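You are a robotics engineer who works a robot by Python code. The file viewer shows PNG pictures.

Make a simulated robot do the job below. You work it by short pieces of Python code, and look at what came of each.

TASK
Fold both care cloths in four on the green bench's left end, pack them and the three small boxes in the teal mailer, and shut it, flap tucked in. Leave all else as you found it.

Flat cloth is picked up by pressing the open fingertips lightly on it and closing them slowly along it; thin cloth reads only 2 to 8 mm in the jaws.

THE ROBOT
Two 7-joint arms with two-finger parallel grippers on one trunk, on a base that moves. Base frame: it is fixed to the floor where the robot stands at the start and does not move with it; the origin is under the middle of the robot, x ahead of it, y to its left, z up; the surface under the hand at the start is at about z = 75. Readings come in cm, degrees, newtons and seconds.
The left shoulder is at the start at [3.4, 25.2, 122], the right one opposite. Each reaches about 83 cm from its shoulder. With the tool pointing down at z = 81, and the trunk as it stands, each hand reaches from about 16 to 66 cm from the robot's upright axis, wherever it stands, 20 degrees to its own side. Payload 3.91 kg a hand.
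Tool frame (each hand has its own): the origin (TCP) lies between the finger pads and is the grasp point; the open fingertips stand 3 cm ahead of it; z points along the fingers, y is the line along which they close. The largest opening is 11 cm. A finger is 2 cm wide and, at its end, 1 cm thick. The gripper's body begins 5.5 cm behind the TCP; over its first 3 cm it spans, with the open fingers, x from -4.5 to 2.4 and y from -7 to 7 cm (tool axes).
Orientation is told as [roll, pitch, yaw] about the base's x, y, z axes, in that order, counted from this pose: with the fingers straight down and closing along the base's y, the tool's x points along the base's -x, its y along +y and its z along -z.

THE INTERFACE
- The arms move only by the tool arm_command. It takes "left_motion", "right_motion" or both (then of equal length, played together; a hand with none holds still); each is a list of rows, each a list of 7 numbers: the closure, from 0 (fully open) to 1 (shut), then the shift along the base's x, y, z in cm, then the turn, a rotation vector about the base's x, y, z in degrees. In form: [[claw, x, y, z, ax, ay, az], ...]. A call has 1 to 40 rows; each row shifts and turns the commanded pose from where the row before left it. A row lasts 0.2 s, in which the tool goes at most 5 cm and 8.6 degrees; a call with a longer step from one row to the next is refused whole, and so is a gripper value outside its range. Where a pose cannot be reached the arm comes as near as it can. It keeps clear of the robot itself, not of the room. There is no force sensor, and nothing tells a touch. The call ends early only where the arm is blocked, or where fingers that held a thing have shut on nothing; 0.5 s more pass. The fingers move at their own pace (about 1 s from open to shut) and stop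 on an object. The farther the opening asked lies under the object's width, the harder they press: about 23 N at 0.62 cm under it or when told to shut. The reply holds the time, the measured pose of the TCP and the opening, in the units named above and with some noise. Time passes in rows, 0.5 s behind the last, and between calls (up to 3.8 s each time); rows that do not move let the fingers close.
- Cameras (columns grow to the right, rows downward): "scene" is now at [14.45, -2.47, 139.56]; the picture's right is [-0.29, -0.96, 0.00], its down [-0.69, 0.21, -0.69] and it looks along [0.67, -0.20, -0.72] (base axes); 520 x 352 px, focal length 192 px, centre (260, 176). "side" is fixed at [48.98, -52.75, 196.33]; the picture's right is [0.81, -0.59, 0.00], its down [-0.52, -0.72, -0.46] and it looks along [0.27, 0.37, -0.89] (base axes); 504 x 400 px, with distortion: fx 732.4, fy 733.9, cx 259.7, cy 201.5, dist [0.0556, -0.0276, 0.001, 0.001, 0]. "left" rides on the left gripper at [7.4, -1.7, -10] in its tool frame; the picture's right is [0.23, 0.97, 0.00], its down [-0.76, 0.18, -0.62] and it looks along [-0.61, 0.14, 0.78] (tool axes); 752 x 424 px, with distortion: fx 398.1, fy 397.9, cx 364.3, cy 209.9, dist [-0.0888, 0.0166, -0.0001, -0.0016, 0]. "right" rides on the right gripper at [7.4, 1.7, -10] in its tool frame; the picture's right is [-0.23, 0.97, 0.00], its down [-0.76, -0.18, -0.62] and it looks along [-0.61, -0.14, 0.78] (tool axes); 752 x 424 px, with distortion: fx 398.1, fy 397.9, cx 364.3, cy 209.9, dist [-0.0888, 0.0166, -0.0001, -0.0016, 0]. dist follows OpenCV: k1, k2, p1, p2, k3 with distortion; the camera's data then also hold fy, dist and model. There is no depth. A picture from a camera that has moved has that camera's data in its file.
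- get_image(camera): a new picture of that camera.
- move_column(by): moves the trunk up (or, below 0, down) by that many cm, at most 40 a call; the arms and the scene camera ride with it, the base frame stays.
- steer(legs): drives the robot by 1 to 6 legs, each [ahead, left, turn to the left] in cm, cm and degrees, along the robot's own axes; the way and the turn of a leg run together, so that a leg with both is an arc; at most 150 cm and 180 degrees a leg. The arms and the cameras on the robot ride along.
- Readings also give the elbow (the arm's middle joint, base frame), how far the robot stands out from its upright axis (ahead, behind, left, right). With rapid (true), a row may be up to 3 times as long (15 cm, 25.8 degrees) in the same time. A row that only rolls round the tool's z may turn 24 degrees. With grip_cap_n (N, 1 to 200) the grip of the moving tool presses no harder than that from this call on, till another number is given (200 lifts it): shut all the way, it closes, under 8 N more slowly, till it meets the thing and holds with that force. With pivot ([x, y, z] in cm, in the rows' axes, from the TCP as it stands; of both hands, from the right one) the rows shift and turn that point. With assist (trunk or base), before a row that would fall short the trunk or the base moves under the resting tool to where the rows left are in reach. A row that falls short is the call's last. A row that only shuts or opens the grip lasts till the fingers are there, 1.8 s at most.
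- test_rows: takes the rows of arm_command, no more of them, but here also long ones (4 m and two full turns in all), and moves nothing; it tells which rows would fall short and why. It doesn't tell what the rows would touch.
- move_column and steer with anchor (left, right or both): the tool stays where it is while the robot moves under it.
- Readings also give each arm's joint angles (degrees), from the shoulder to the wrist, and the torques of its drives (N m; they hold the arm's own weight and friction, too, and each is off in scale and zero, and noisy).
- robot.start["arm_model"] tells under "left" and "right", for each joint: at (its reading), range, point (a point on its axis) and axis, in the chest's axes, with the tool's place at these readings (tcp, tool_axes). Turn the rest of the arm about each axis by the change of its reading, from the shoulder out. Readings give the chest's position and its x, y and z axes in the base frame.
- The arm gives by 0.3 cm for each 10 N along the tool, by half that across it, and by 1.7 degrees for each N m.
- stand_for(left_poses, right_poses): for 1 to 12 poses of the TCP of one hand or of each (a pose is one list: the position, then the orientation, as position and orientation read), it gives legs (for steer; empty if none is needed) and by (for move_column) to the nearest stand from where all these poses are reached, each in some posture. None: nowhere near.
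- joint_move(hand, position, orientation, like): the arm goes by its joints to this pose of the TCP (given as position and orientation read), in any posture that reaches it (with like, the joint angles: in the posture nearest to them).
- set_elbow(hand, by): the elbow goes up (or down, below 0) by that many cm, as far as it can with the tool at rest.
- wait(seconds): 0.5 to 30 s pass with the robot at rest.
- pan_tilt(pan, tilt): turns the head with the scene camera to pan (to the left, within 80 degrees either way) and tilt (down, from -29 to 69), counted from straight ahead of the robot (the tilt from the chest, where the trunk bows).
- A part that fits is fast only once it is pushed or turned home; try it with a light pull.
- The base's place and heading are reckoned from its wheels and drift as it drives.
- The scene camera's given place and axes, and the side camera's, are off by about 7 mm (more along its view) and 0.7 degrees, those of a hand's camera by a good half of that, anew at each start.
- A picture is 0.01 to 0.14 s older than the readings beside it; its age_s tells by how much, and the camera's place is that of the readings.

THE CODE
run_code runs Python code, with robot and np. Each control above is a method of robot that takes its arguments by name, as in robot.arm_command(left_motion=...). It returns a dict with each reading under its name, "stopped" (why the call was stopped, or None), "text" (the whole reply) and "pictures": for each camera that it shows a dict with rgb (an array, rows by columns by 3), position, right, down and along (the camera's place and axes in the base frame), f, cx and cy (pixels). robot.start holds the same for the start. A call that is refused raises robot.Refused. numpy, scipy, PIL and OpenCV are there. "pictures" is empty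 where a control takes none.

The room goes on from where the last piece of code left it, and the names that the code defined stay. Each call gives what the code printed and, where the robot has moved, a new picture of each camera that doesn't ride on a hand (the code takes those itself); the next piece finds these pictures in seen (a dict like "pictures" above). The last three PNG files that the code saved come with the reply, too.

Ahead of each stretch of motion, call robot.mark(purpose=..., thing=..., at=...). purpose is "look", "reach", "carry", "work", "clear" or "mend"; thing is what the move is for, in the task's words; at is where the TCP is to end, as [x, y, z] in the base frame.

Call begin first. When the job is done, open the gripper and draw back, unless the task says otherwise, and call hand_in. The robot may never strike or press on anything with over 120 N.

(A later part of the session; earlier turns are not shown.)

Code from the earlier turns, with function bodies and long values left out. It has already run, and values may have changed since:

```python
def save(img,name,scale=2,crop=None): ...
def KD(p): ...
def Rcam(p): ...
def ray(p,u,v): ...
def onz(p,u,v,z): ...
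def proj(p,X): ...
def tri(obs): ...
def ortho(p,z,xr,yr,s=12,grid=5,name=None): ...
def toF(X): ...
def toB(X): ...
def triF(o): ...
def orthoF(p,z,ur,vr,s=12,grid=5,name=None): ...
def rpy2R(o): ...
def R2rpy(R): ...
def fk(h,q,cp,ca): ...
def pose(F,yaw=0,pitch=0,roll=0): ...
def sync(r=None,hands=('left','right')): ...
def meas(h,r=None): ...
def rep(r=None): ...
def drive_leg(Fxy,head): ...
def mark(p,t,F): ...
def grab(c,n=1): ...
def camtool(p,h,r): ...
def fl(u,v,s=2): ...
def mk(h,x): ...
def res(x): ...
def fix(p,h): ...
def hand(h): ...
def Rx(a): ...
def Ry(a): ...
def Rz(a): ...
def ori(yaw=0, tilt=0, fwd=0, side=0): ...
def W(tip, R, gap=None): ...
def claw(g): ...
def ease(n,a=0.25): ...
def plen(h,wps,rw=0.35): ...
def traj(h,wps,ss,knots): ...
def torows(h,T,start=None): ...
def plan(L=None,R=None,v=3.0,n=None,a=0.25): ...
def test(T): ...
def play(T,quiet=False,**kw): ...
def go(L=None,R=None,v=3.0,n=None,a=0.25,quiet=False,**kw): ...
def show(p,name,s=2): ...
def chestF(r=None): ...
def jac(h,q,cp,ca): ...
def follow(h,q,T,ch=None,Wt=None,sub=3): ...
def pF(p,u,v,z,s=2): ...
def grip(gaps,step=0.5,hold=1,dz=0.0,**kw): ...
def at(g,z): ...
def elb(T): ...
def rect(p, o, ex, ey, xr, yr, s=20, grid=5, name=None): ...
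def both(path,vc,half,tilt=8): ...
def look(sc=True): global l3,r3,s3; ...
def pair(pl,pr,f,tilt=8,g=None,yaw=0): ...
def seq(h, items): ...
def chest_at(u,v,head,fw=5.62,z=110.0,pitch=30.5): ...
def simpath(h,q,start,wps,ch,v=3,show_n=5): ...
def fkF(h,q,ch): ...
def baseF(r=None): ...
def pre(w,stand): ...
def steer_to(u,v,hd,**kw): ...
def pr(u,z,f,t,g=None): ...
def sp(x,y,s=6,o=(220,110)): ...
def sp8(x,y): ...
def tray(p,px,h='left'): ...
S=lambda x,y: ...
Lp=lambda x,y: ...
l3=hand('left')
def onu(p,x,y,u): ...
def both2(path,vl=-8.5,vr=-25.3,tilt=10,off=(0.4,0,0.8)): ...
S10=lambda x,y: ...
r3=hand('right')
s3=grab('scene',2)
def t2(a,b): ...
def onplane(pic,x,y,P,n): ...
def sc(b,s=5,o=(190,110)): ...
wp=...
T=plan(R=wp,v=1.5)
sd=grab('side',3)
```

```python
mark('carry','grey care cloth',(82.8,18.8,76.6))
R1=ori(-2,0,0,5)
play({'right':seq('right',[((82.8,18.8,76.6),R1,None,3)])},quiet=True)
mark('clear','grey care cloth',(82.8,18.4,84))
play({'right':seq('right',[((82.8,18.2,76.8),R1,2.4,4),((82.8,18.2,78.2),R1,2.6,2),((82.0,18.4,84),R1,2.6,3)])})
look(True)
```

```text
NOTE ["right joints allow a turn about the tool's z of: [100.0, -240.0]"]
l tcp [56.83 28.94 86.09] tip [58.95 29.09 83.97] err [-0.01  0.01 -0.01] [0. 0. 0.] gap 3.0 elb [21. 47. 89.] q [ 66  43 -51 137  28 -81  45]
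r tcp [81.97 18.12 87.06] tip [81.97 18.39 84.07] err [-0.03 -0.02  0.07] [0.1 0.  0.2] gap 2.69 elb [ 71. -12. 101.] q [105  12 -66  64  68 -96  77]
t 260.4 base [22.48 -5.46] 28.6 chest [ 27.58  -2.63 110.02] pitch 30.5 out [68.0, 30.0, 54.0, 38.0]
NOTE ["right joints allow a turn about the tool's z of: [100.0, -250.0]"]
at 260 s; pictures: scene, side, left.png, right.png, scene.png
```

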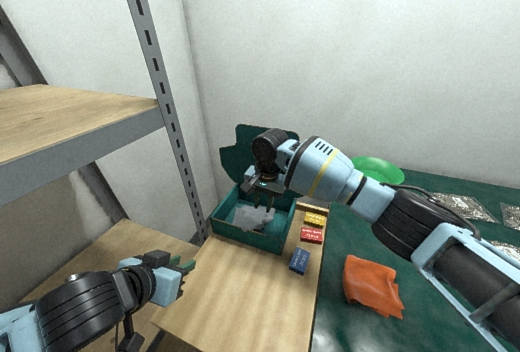

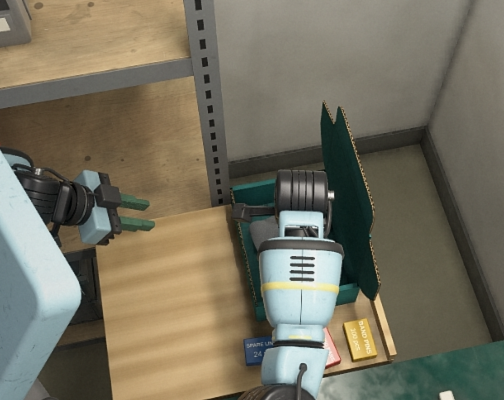

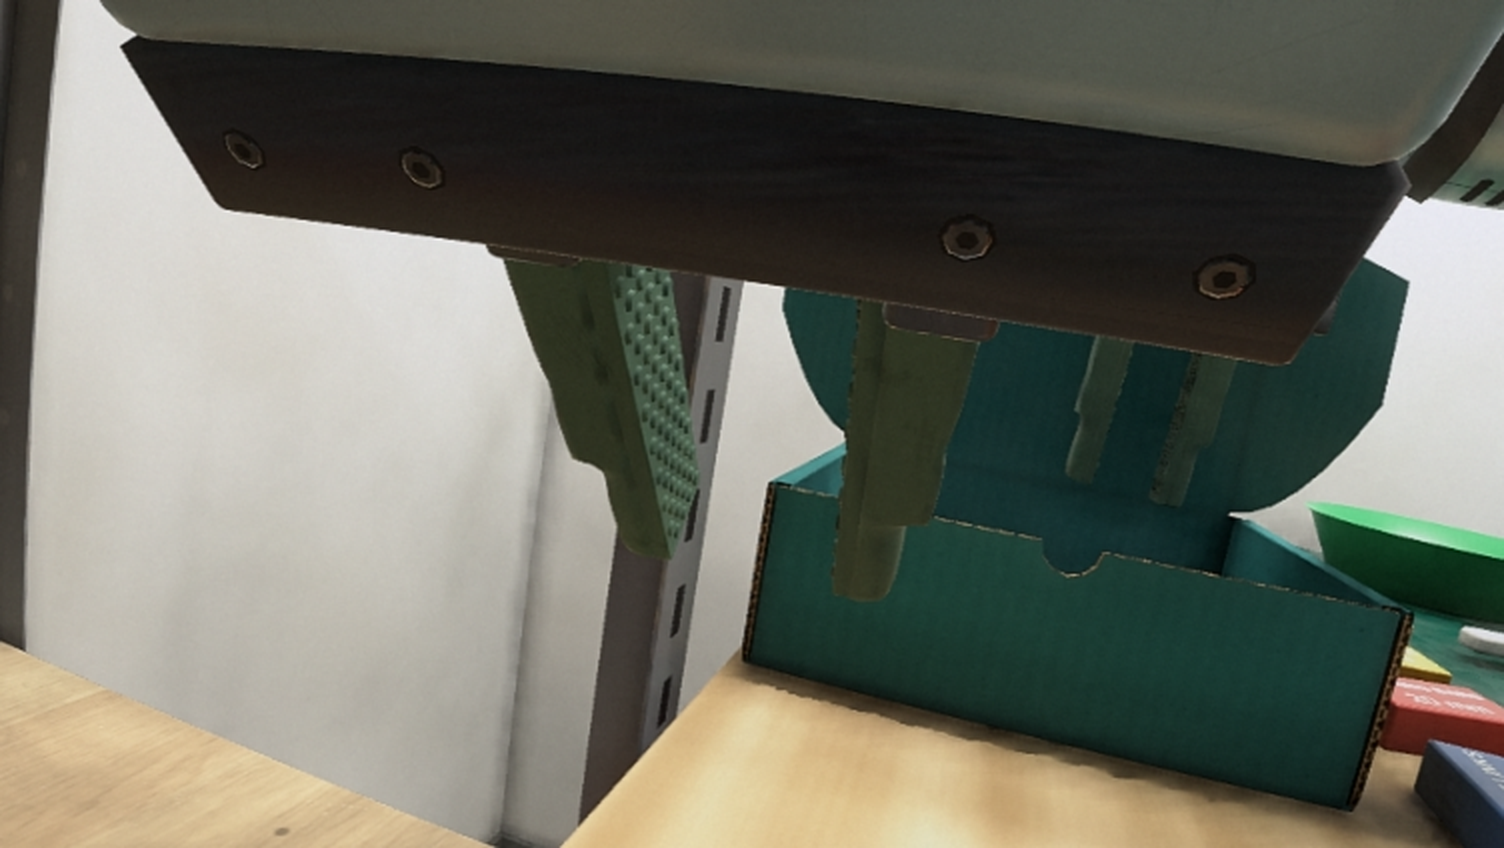

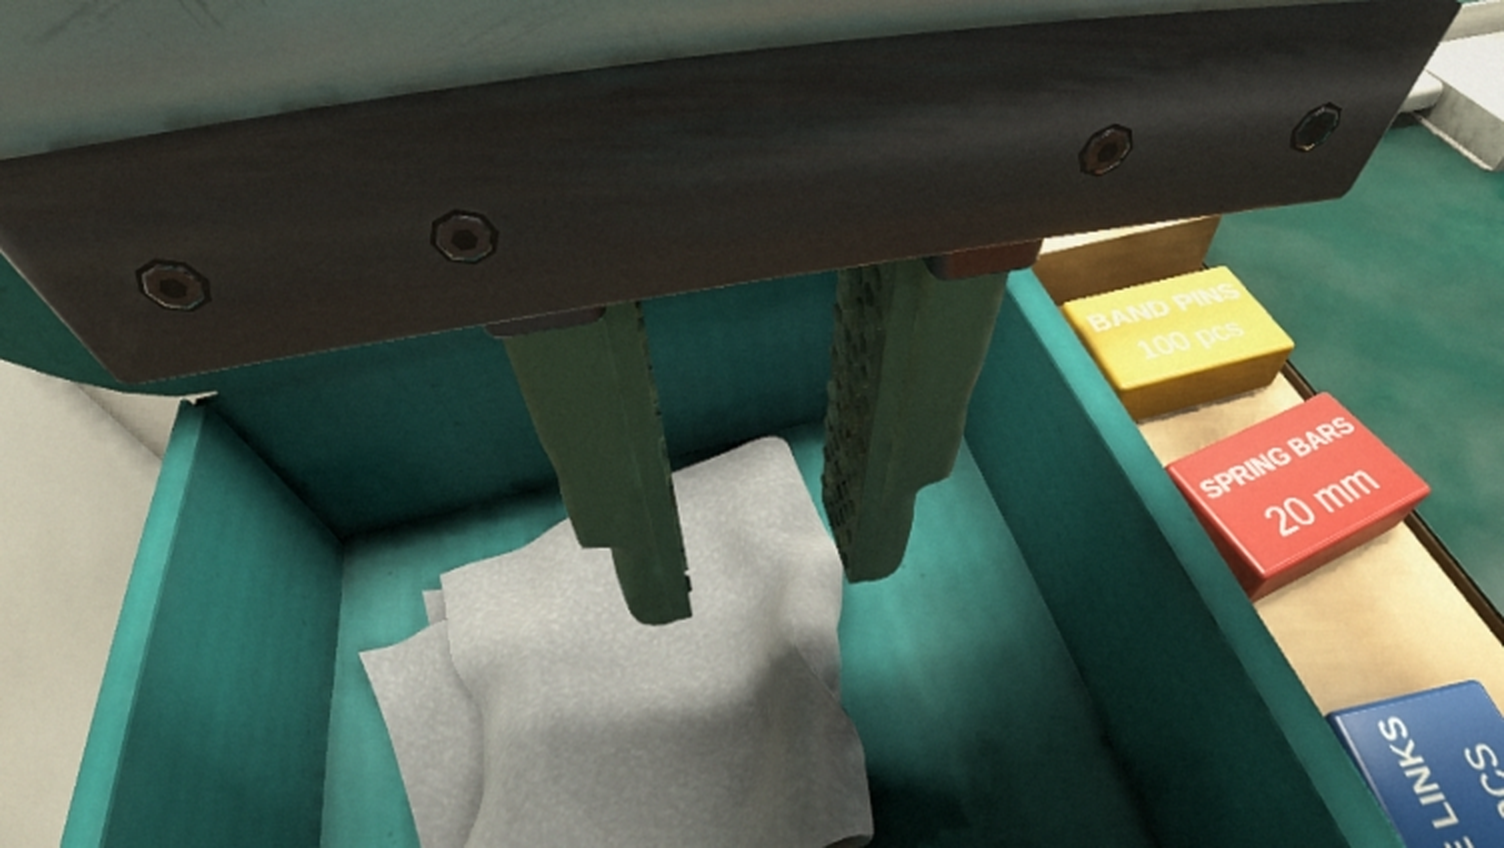

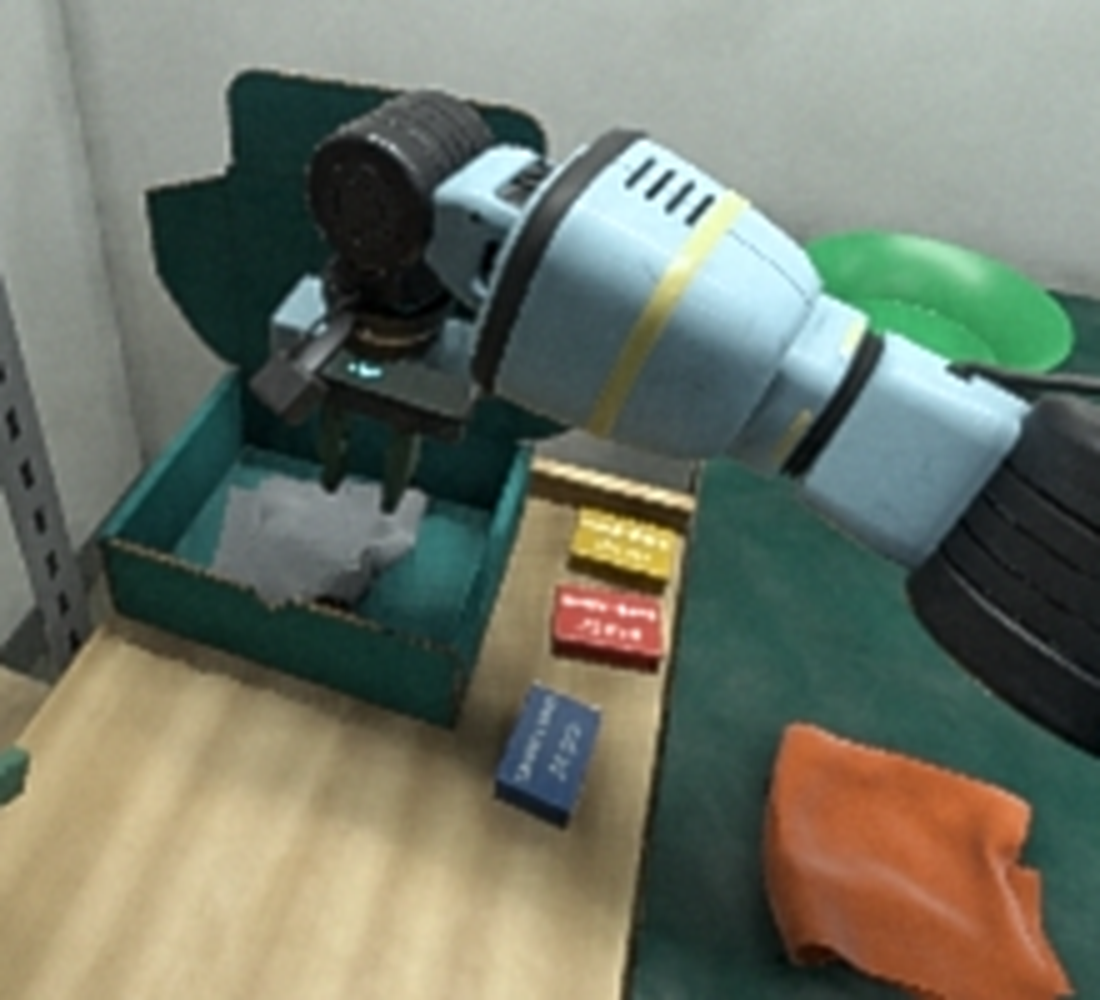

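```python
rA=r3
for z in (77.0,77.4,77.7):
    print(z,'yellow',[pF(r3,*p,z).round(2)[:2] for p in [(1064,303),(1225,267),(1294,343),(1118,390)]])
    print(z,'red',[pF(r3,*p,z).round(2)[:2] for p in [(1168,467),(1325,393),(1431,487),(1262,580)]])
    print(z,'blue',[pF(r3,*p,z).round(2)[:2] for p in [(1332,713),(1477,681)]])
for z in (74.8,75.2): print(z,'bot',[pF(r3,*p,z).round(2)[:2] for p in [(1272,381),(1404,520)]])
print('spine',[pF(r3,*p,76.5).round(1) for p in [(785,440),(842,570),(842,700),(872,835)]])
print('floor',[pF(r3,*p,75.4).round(1) for p in [(343,540),(965,440),(1155,845),(320,845)]])
print('rim',[pF(r3,*p,82.2).round(1) for p in [(182,402),(207,402),(62,845),(104,845),(1030,272),(1400,845),(1355,845)]])
orthoF(r3,77.4,(70,96),(-4,34),25,2,'o1.png')
orthoF(sd,77.4,(64,96),(-4,16),25,2,'o2.png')
```

```text
77.0 yellow [array([92.18,  5.62]), array([91.97, -0.66]), array([88.03, -0.64]), array([88.09,  5.86])]
77.0 red [array([85.  ,  5.95]), array([85.91, -0.22]), array([81.97, -0.88]), array([80.99,  5.5 ])]
77.0 blue [array([77.37,  5.96]), array([76.89,  2.04])]
77.4 yellow [array([91.83,  5.89]), array([91.62, -0.27]), array([87.76, -0.24]), array([87.82,  6.12])]
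77.4 red [array([84.8 ,  6.21]), array([85.68,  0.17]), array([81.82, -0.48]), array([80.87,  5.77])]
77.4 blue [array([77.32,  6.22]), array([76.85,  2.38])]
77.7 yellow [array([91.57,  6.09]), array([91.37,  0.03]), array([87.57,  0.05]), array([87.62,  6.31])]
77.7 red [array([84.64,  6.4 ]), array([85.52,  0.45]), array([81.72, -0.19]), array([80.77,  5.97])]
77.7 blue [array([77.28,  6.41]), array([76.82,  2.63])]
74.8 bot [array([88.18, -0.9 ]), array([82.02, -1.38])]
75.2 bot [array([87.94, -0.54]), array([81.89, -1.02])]
spine [array([89.9, 16.4, 76.5]), array([85. , 16. , 76.5]), array([81.4, 17.1, 76.5]), array([78.2, 17.4, 76.5])]
floor [array([91.4, 31.4, 75.4]), array([88.8, 10.6, 75.4]), array([76.1, 10.9, 75.4]), array([81.7, 31.5, 75.4])]
rim [array([92.3, 32.6, 82.2]), array([92. , 31.8, 82.2]), array([80.8, 32.9, 82.2]), array([80.6, 31.9, 82.2]), array([89. ,  9.4, 82.2]), array([74.5,  9.6, 82.2]), array([74.7, 10.3, 82.2])]
at 260 s; pictures: o1.png, o2.png
```

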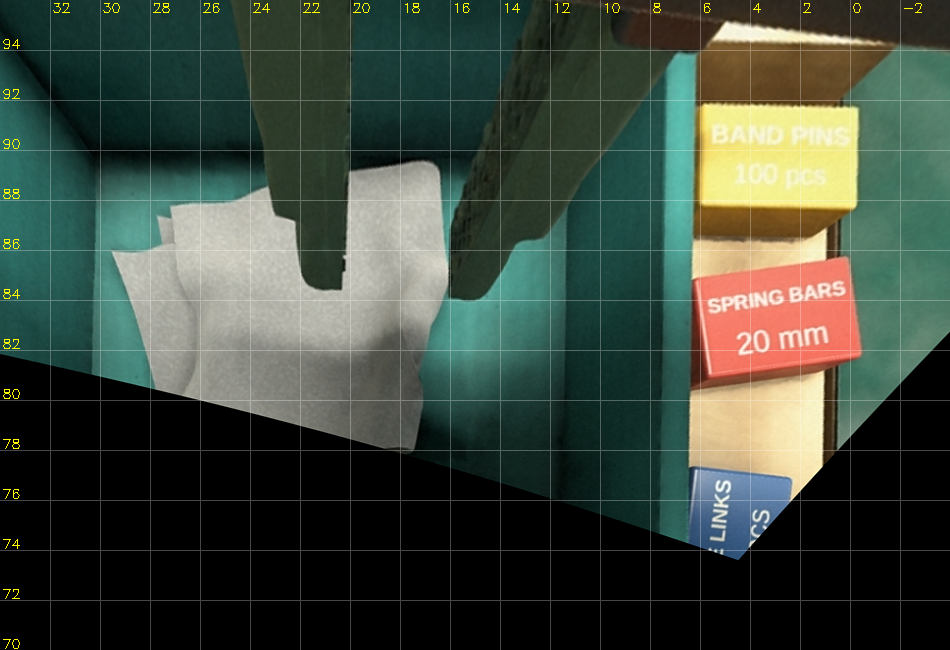

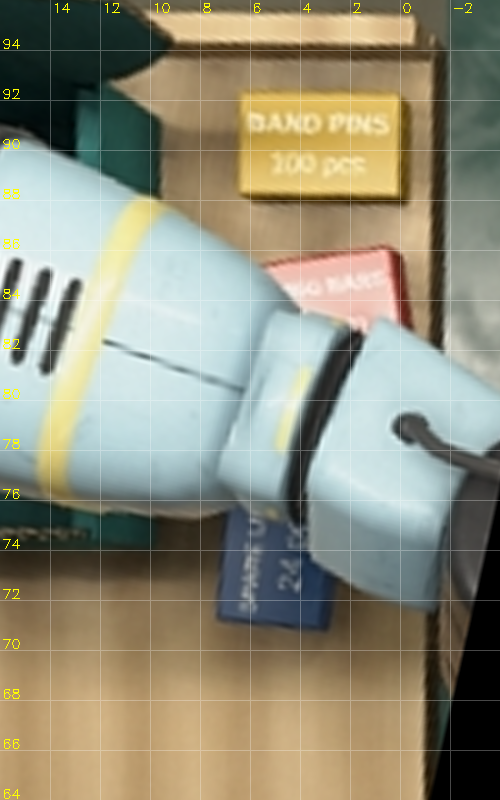

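```python
# finger outline in the tool frame
p,R=meas('right')
for q in [(893,575),(913,520),(917,490),(950,477),(963,445),(1005,275),(848,582)]:
    X=onplane(r3,*fl(*q),p+R[:,0]*1.0,R[:,0]); print(q,(R.T@(X-p)).round(2))
Rb=ori(-7,14)
wp=[W((77.5,10.5,85.8),ori(-5,8,0,2),4.2),W((73.0,4.9,83.8),Rb,5.3),W((73.2,4.75,80.3),Rb,5.4)]
T=plan(R=wp,v=2.8); test(T)
mark('reach','blue small box',(73.8,4.7,76.1))
play(T); look(False); orthoF(r3,77.4,(66,94),(-4,16),35,1,'o1.png')
```

```text
(893, 575) [ 1.   -2.21  2.88]
(913, 520) [ 1.   -2.33  1.1 ]
(917, 490) [ 1.   -2.28  0.23]
(950, 477) [ 1.   -2.77  0.05]
(963, 445) [ 1.   -2.83 -0.72]
(1005, 275) [ 1.   -2.73 -3.88]
(848, 582) [ 1.   -1.38  2.78]
test 10 rows: every row is in reach
l tcp [56.85 28.94 86.11] tip [58.97 29.08 83.99] err [0.   0.   0.01] [0. 0. 0.] gap 3.0 elb [21. 47. 89.] q [ 66  43 -51 137  28 -81  45]
r tcp [72.43  4.82 83.18] tip [73.16  4.74 80.27] err [-0.05 -0.02 -0.03] [ 0.1 -0.   0.1] gap 5.4 elb [ 74. -25. 100.] q [102  35 -82 114  62 -99 111]
t 262.9 base [22.48 -5.46] 28.6 chest [ 27.62  -2.63 109.86] pitch 30.6 out [52.0, 31.0, 54.0, 48.0]
NOTE ["right joints allow a turn about the tool's z of: [70.0, -290.0]"]
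at 263 s; pictures: scene, side, left.png, right.png, o1.png
```

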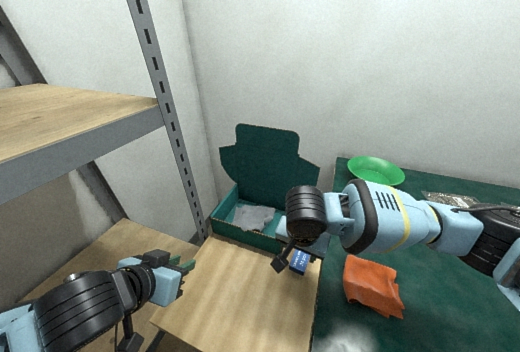

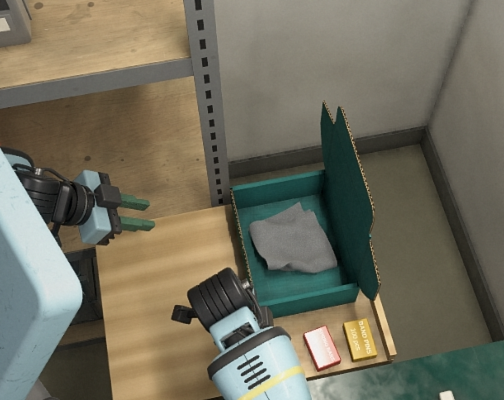

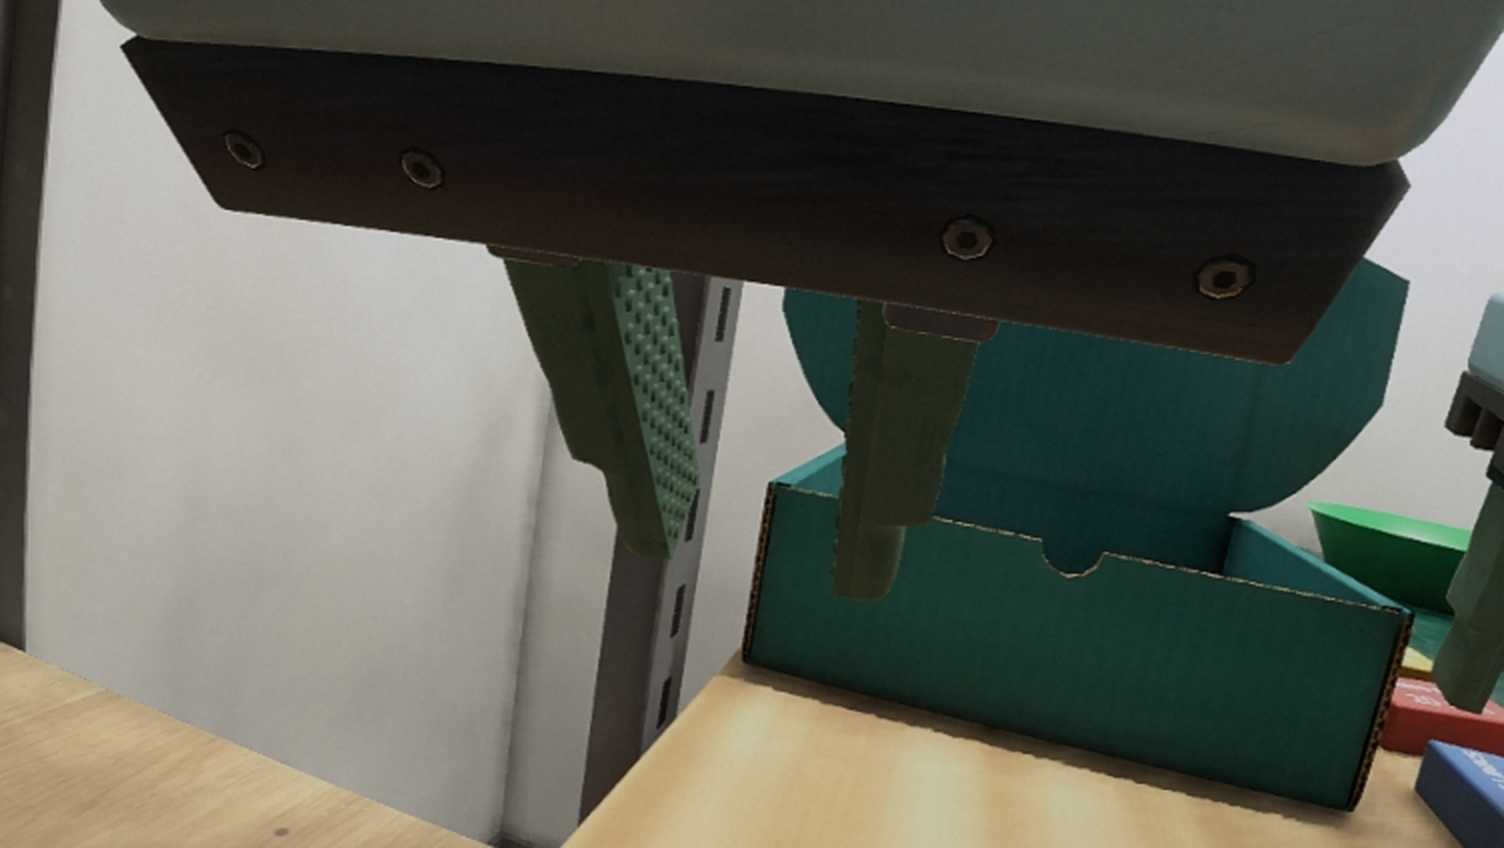

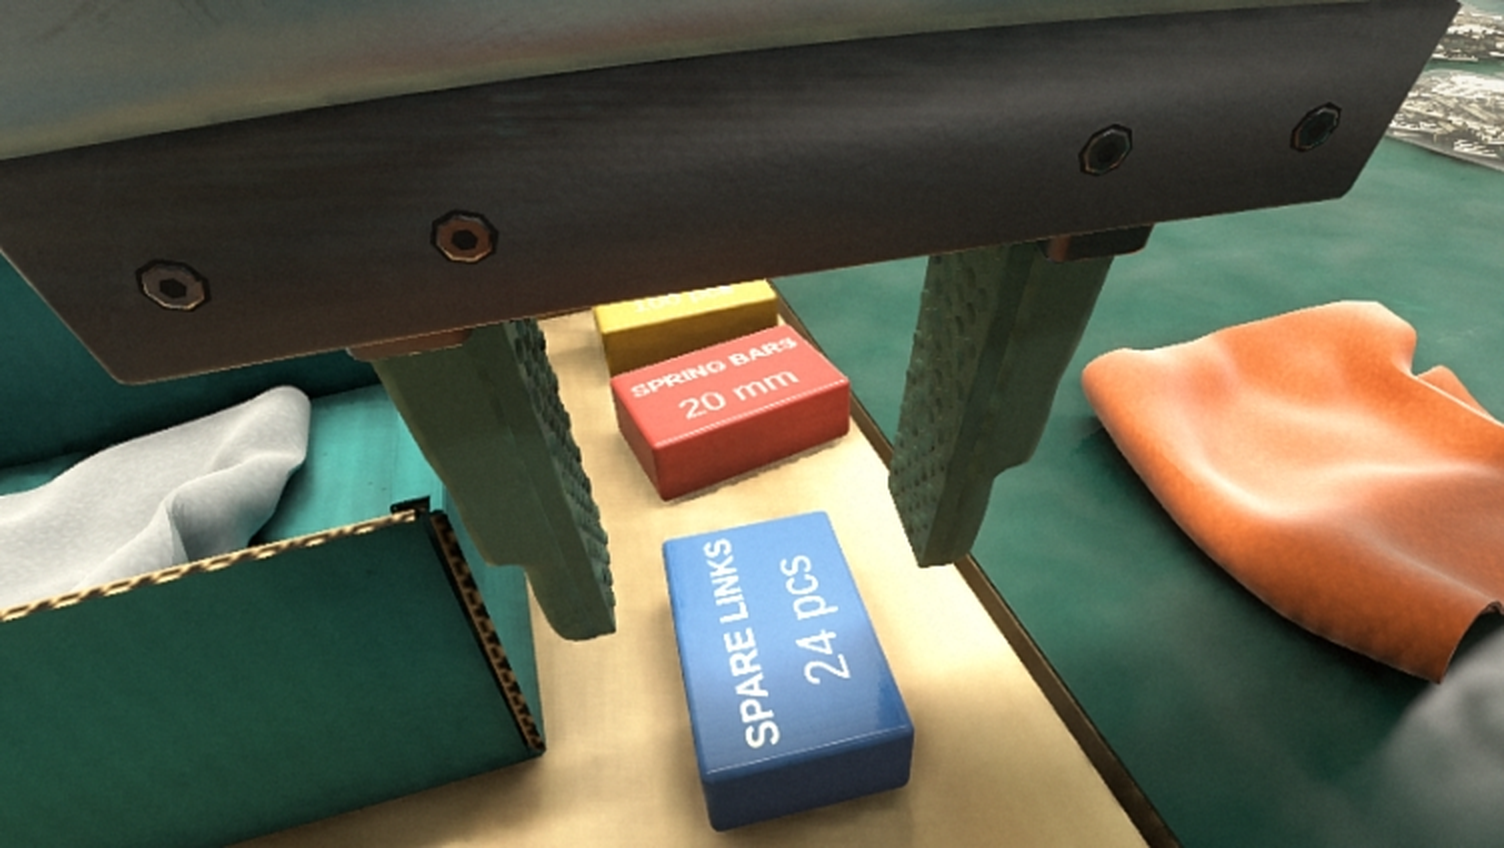

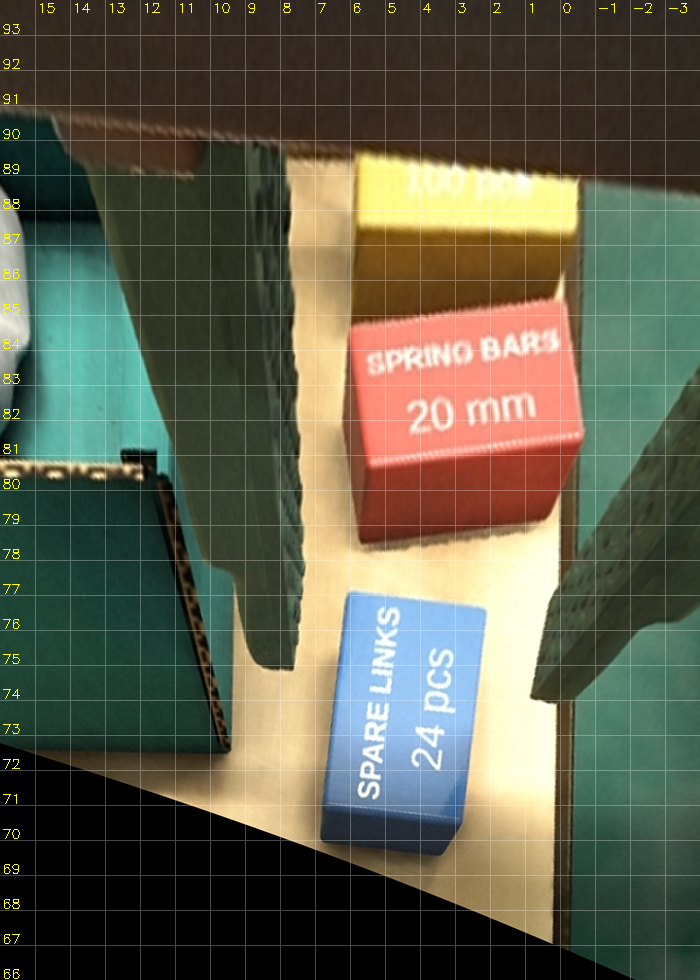

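```python
sd=seen['side']; orthoF(sd,76.2,(70,96),(6,36),28,2,'o2.png')
Rb=ori(-6.7,14)
play({'right':seq('right',[((73.6,4.5,77.6),Rb,5.3,2),((73.75,4.5,76.1),Rb,5.2,2)])},quiet=True)
r=play({'right':seq('right',[((73.75,4.5,76.1),Rb,0,1)])},grip_cap_n=8)
g=r['right_finger_gap']
if 3.5<g<4.4:
    mark('carry','blue small box',(87.2,14.3,76.5))
    wp=[W((73.6,4.5,80.5),Rb),W((75.5,5.5,85.2),Rb),W((82,12,85.4),ori(-3,14)),W((86.2,14.4,83.5),ori(-2,14)),W((87.0,14.4,79.6),ori(-2,14))]
    T=plan(R=wp,v=2.6); test(T); play(T)
look(False)
```

```text
NOTE ["right joints allow a turn about the tool's z of: [80.0, -290.0]"]
l tcp [56.85 28.94 86.1 ] tip [58.97 29.08 83.98] err [0. 0. 0.] [0. 0. 0.] gap 3.0 elb [21. 47. 89.] q [ 66  43 -51 137  28 -81  45]
r tcp [73.03  4.57 79.05] tip [73.75  4.49 76.14] err [-0.   -0.02  0.04] [ 0.2 -0.  -0.2] gap 4.14 elb [ 73. -25.  99.] q [ 99  35 -85 111  58 -94 110]
t 265.4 base [22.48 -5.46] 28.6 chest [ 27.59  -2.61 109.93] pitch 30.5 out [53.0, 30.0, 54.0, 48.0]
NOTE ["right joints allow a turn about the tool's z of: [80.0, -290.0]"]
test 14 rows: every row is in reach
l tcp [56.86 28.94 86.1 ] tip [58.98 29.08 83.98] err [0.01 0.   0.  ] [0. 0. 0.] gap 3.0 elb [21. 47. 89.] q [ 66  43 -51 137  28 -81  45]
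r tcp [86.25 14.42 82.53] tip [86.98 14.38 79.62] err [-0.02 -0.01  0.02] [-0.3  0.   0. ] gap 4.14 elb [ 73. -15. 102.] q [107  17 -81  68  62 -88  80]
t 268.5 base [22.48 -5.46] 28.6 chest [ 27.59  -2.61 109.97] pitch 30.5 out [69.0, 30.0, 54.0, 40.0]
NOTE ["right joints allow a turn about the tool's z of: [130.0, -250.0]"]
at 269 s; pictures: scene, side, o2.png, left.png, right.png
```

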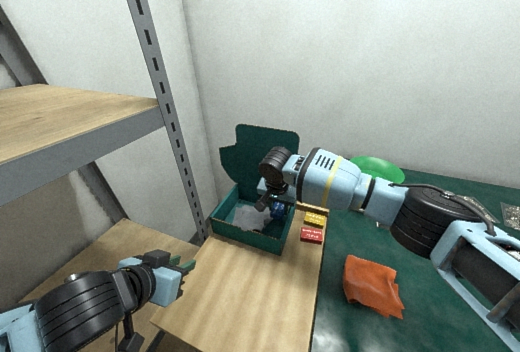

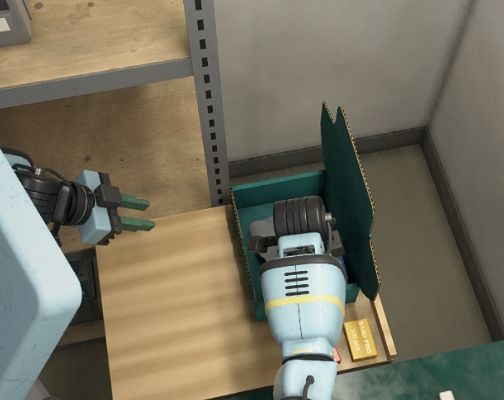

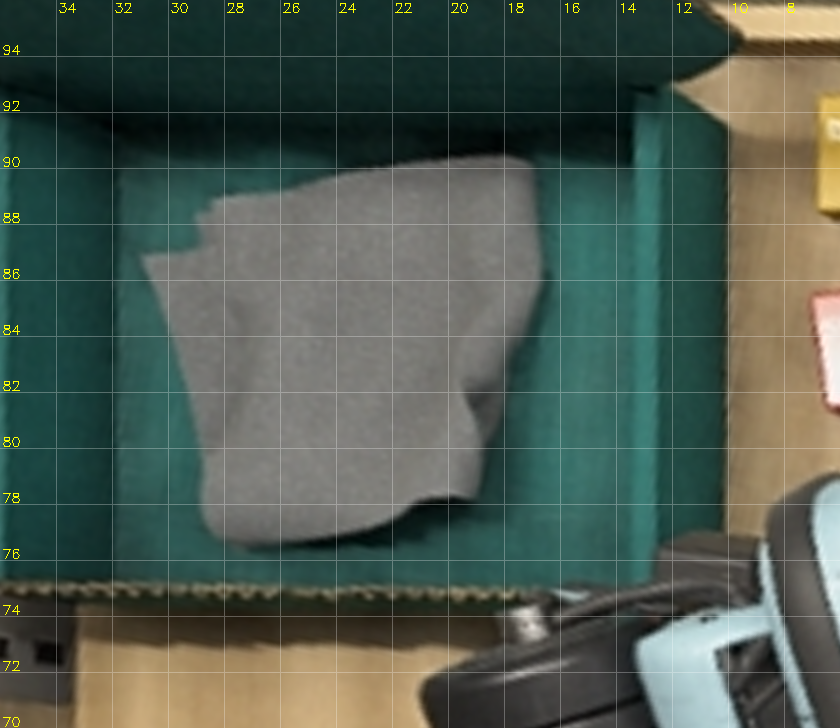

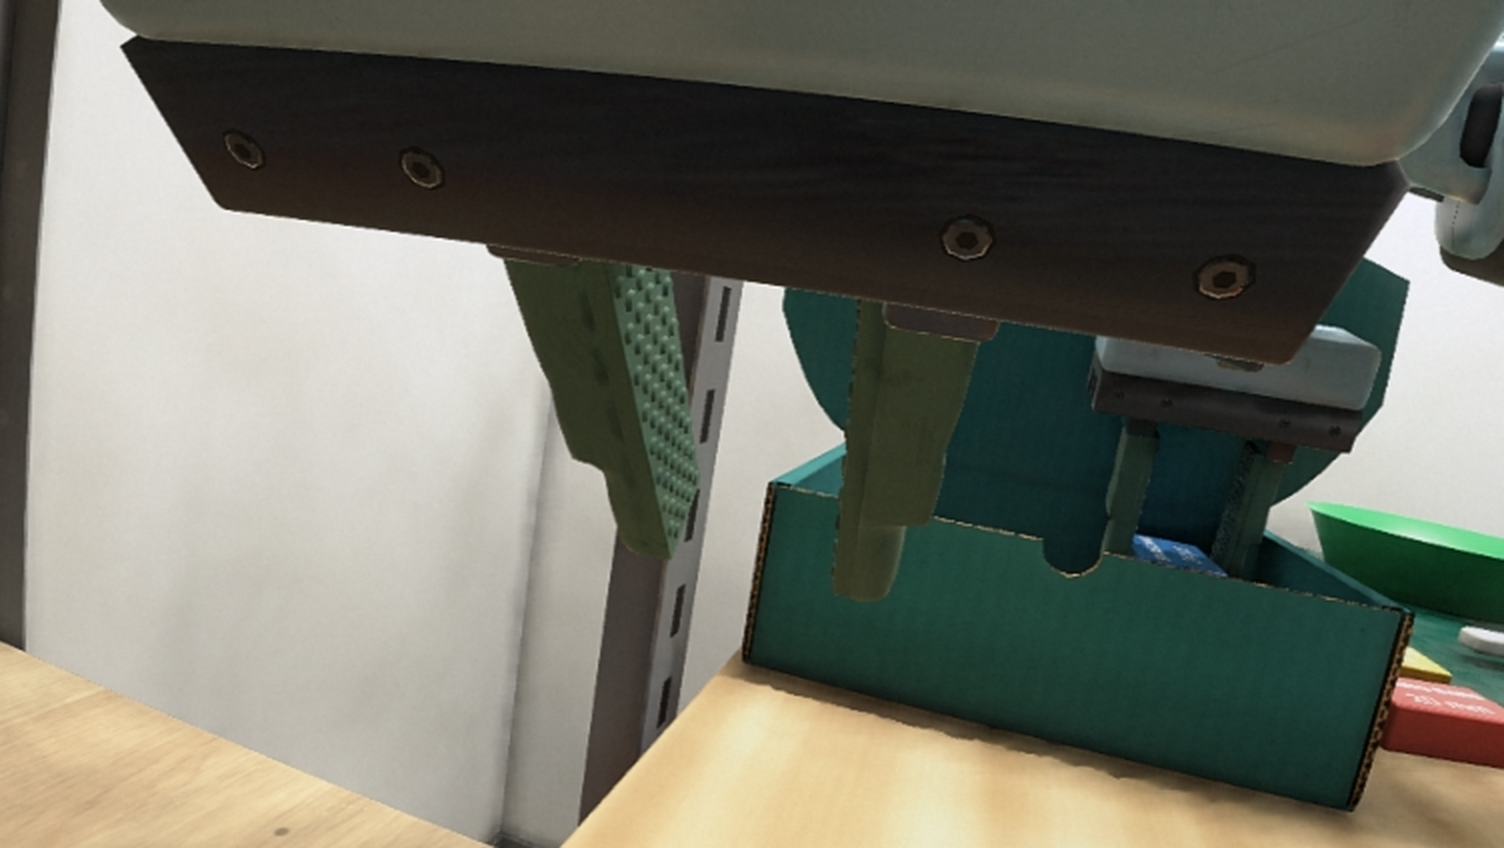

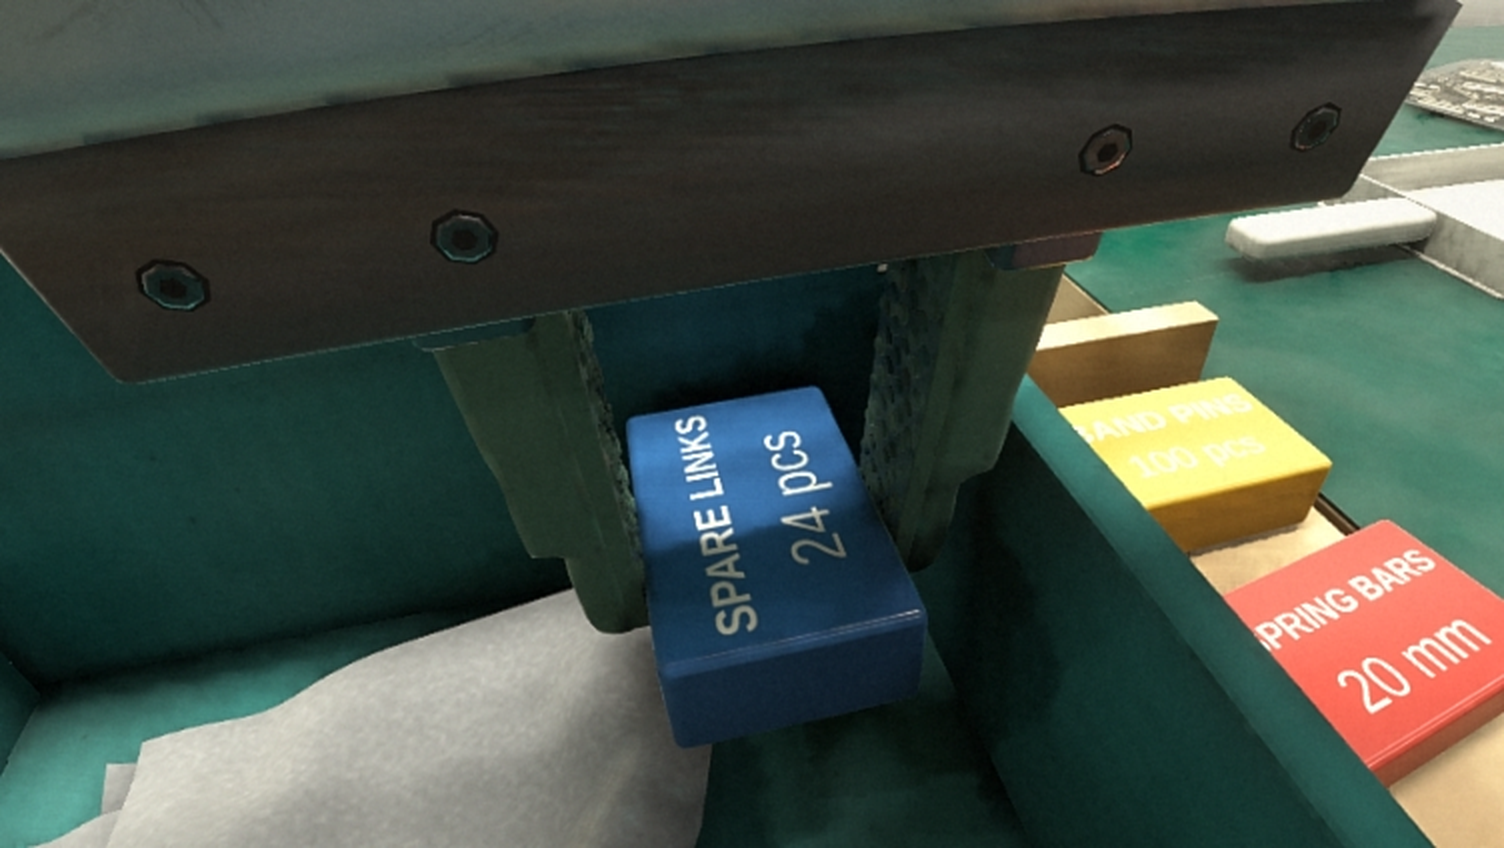

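```python
print([pF(r3,*p,82.2).round(2) for p in [(1015,415),(1400,845)]],[pF(r3,*p,75.35).round(2) for p in [(38,690),(1030,845)]])
Rp=ori(-2,14)
play({'right':seq('right',[((87.1,14.3,77.6),Rp,None,2),((87.1,14.3,76.45),Rp,None,2)])},quiet=True)
mark('clear','blue small box',(85.8,14.5,83.5))
play({'right':seq('right',[((87.1,14.42,76.5),Rp,4.9,1),((87.1,14.42,76.5),Rp,4.9,1),((86.8,14.45,78.4),Rp,4.9,2),((85.6,14.5,83.6),Rp,4.9,2)])})
look(False)
Rr=ori(98.5,0,0,0)
wp=[W((84.3,10,86),ori(35,5,4),5.2),W((83.3,3.0,85.5),ori(85,0,0),5.2),W((83.3,2.8,80.3),Rr,5.2)]
T=plan(R=wp,v=2.8); test(T); elb(T)
```

```text
[array([86.34, 10.04, 82.2 ]), array([78.8 ,  9.73, 82.2 ])] [array([91.48, 31.61, 75.35]), array([82.41, 10.7 , 75.35])]
NOTE ["right joints allow a turn about the tool's z of: [130.0, -250.0]"]
l tcp [56.84 28.92 86.1 ] tip [58.96 29.06 83.98] err [-0.01 -0.01  0.  ] [-0.1 -0.  -0.1] gap 3.0 elb [21. 47. 89.] q [ 66  43 -51 137  28 -81  45]
r tcp [84.86 14.53 86.58] tip [85.6  14.5  83.67] err [-0.01  0.01  0.07] [-0.2 -0.2  0.1] gap 4.94 elb [ 73. -15. 104.] q [110  19 -80  73  65 -92  83]
t 271.4 base [22.48 -5.46] 28.6 chest [ 27.58  -2.63 110.02] pitch 30.5 out [68.0, 30.0, 54.0, 40.0]
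NOTE ["right joints allow a turn about the tool's z of: [130.0, -260.0]"]
test 17 rows: every row is in reach
r 0 elb [ 73. -16. 104.] wr [ 80.  14. 105.] q [110.  19. -80.  74.  65. -92.  82.] e 0.0
r 3 elb [ 74. -18. 105.] wr [ 81.  12. 107.] q [111.  24. -80.  79.  69. -92.  67.] e 0.0
r 5 elb [ 74. -20. 105.] wr [ 81.  10. 108.] q [112.  28. -79.  83.  73. -92.  52.] e 0.0
r 8 elb [ 74. -24. 105.] wr [ 82.   6. 108.] q [112.  33. -79.  87.  78. -92.  28.] e 0.0
r 11 elb [ 74. -26. 105.] wr [ 83.   3. 108.] q [112.  38. -80.  90.  82. -93.   5.] e 0.0
r 13 elb [ 74. -27. 105.] wr [ 83.   3. 107.] q [112.  38. -81.  89.  83. -94. -10.] e 0.0
r 16 elb [ 74. -27. 103.] wr [ 83.   3. 102.] q [108.  38. -83.  88.  80. -89. -20.] e 0.0
at 271 s; pictures: scene, side, left.png, right.png
```

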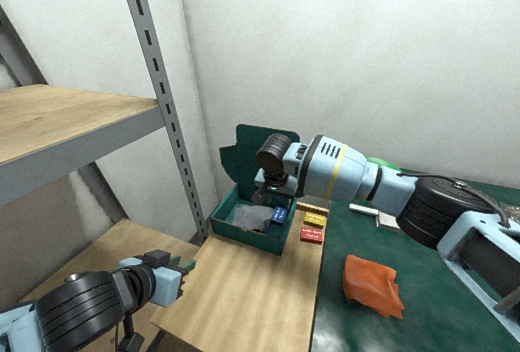

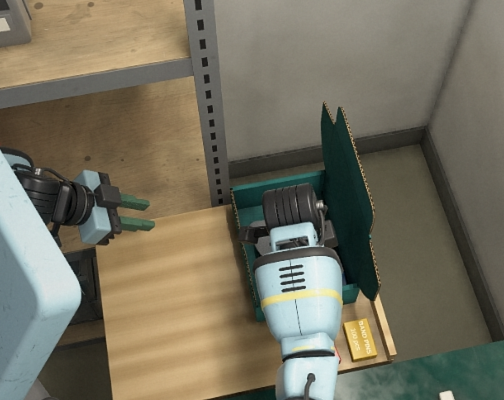

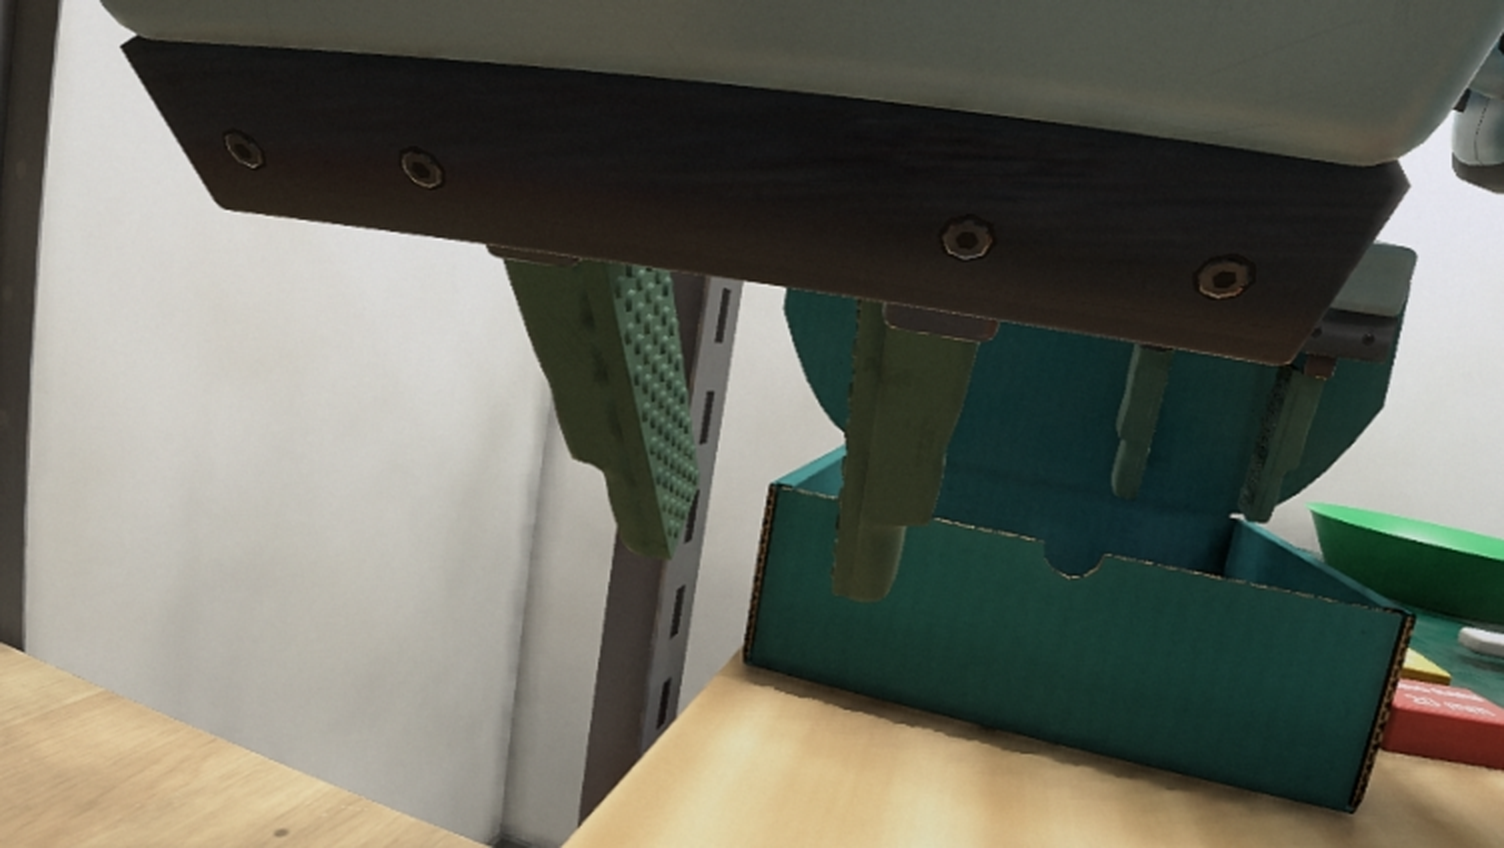

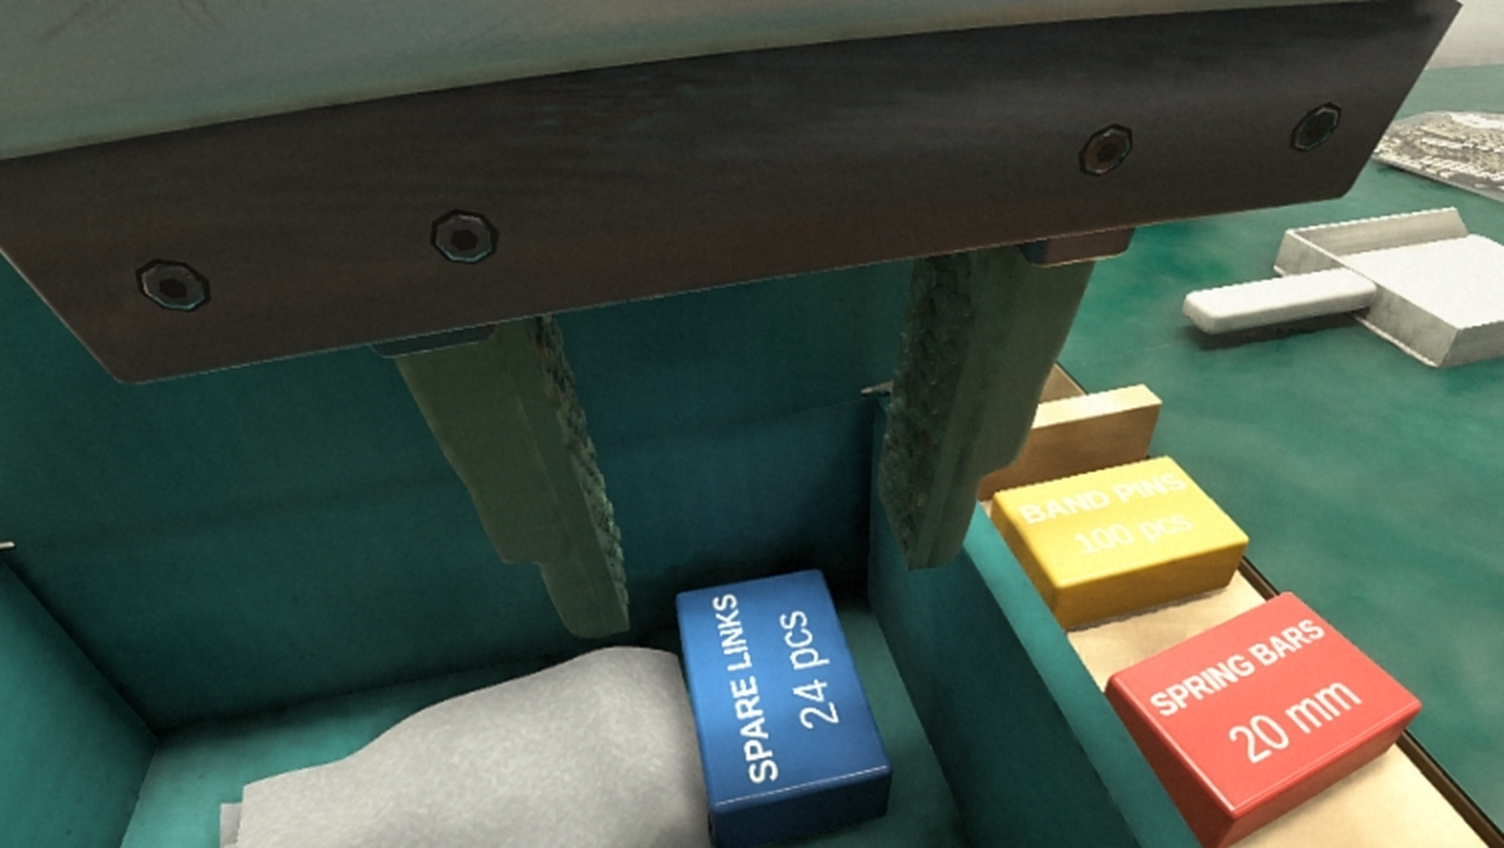

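```python
print('blue',[pF(r3,*p,77.8).round(2) for p in [(678,594),(823,570),(890,765),(713,806)]])
print('red',[pF(r3,*p,77.4).round(2) for p in [(1110,676),(1291,592),(1421,705),(1232,815)]])
wp=[W((82.5,10,86),ori(35,4,3),5.2),W((82.8,3.4,85.2),ori(88,0,0),5.2),W((83.2,2.8,80.0),Rr,5.2)]
mark('reach','red small box',(83.2,2.8,76.1))
go(R=wp,v=2.8); look(False); orthoF(r3,77.4,(74,96),(-4,14),35,1,'o1.png')
```

```text
blue [array([90.36, 15.99, 77.8 ]), array([90.04, 11.99, 77.8 ]), array([84.09, 12.28, 77.8 ]), array([84.25, 16.22, 77.8 ])]
red [array([84.91,  6.21, 77.4 ]), array([85.71,  0.07, 77.4 ]), array([81.82, -0.38, 77.4 ]), array([81.02,  5.67, 77.4 ])]
l tcp [56.85 28.94 86.1 ] tip [58.97 29.08 83.98] err [0. 0. 0.] [0. 0. 0.] gap 3.0 elb [21. 47. 89.] q [ 66  43 -51 137  28 -81  45]
r tcp [83.22  2.84 82.97] tip [83.22  2.84 79.97] err [ 0.02  0.04 -0.03] [ 0.1  0.  -0. ] gap 5.23 elb [ 74. -27. 103.] q [107  38 -82  88  80 -89 -20]
t 275.3 base [22.48 -5.46] 28.6 chest [ 27.6   -2.64 109.93] pitch 30.5 out [63.0, 30.0, 54.0, 51.0]
NOTE ["right joints allow a turn about the tool's z of: [190.0, -150.0]"]
at 275 s; pictures: scene, side, left.png, right.png, o1.png
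```

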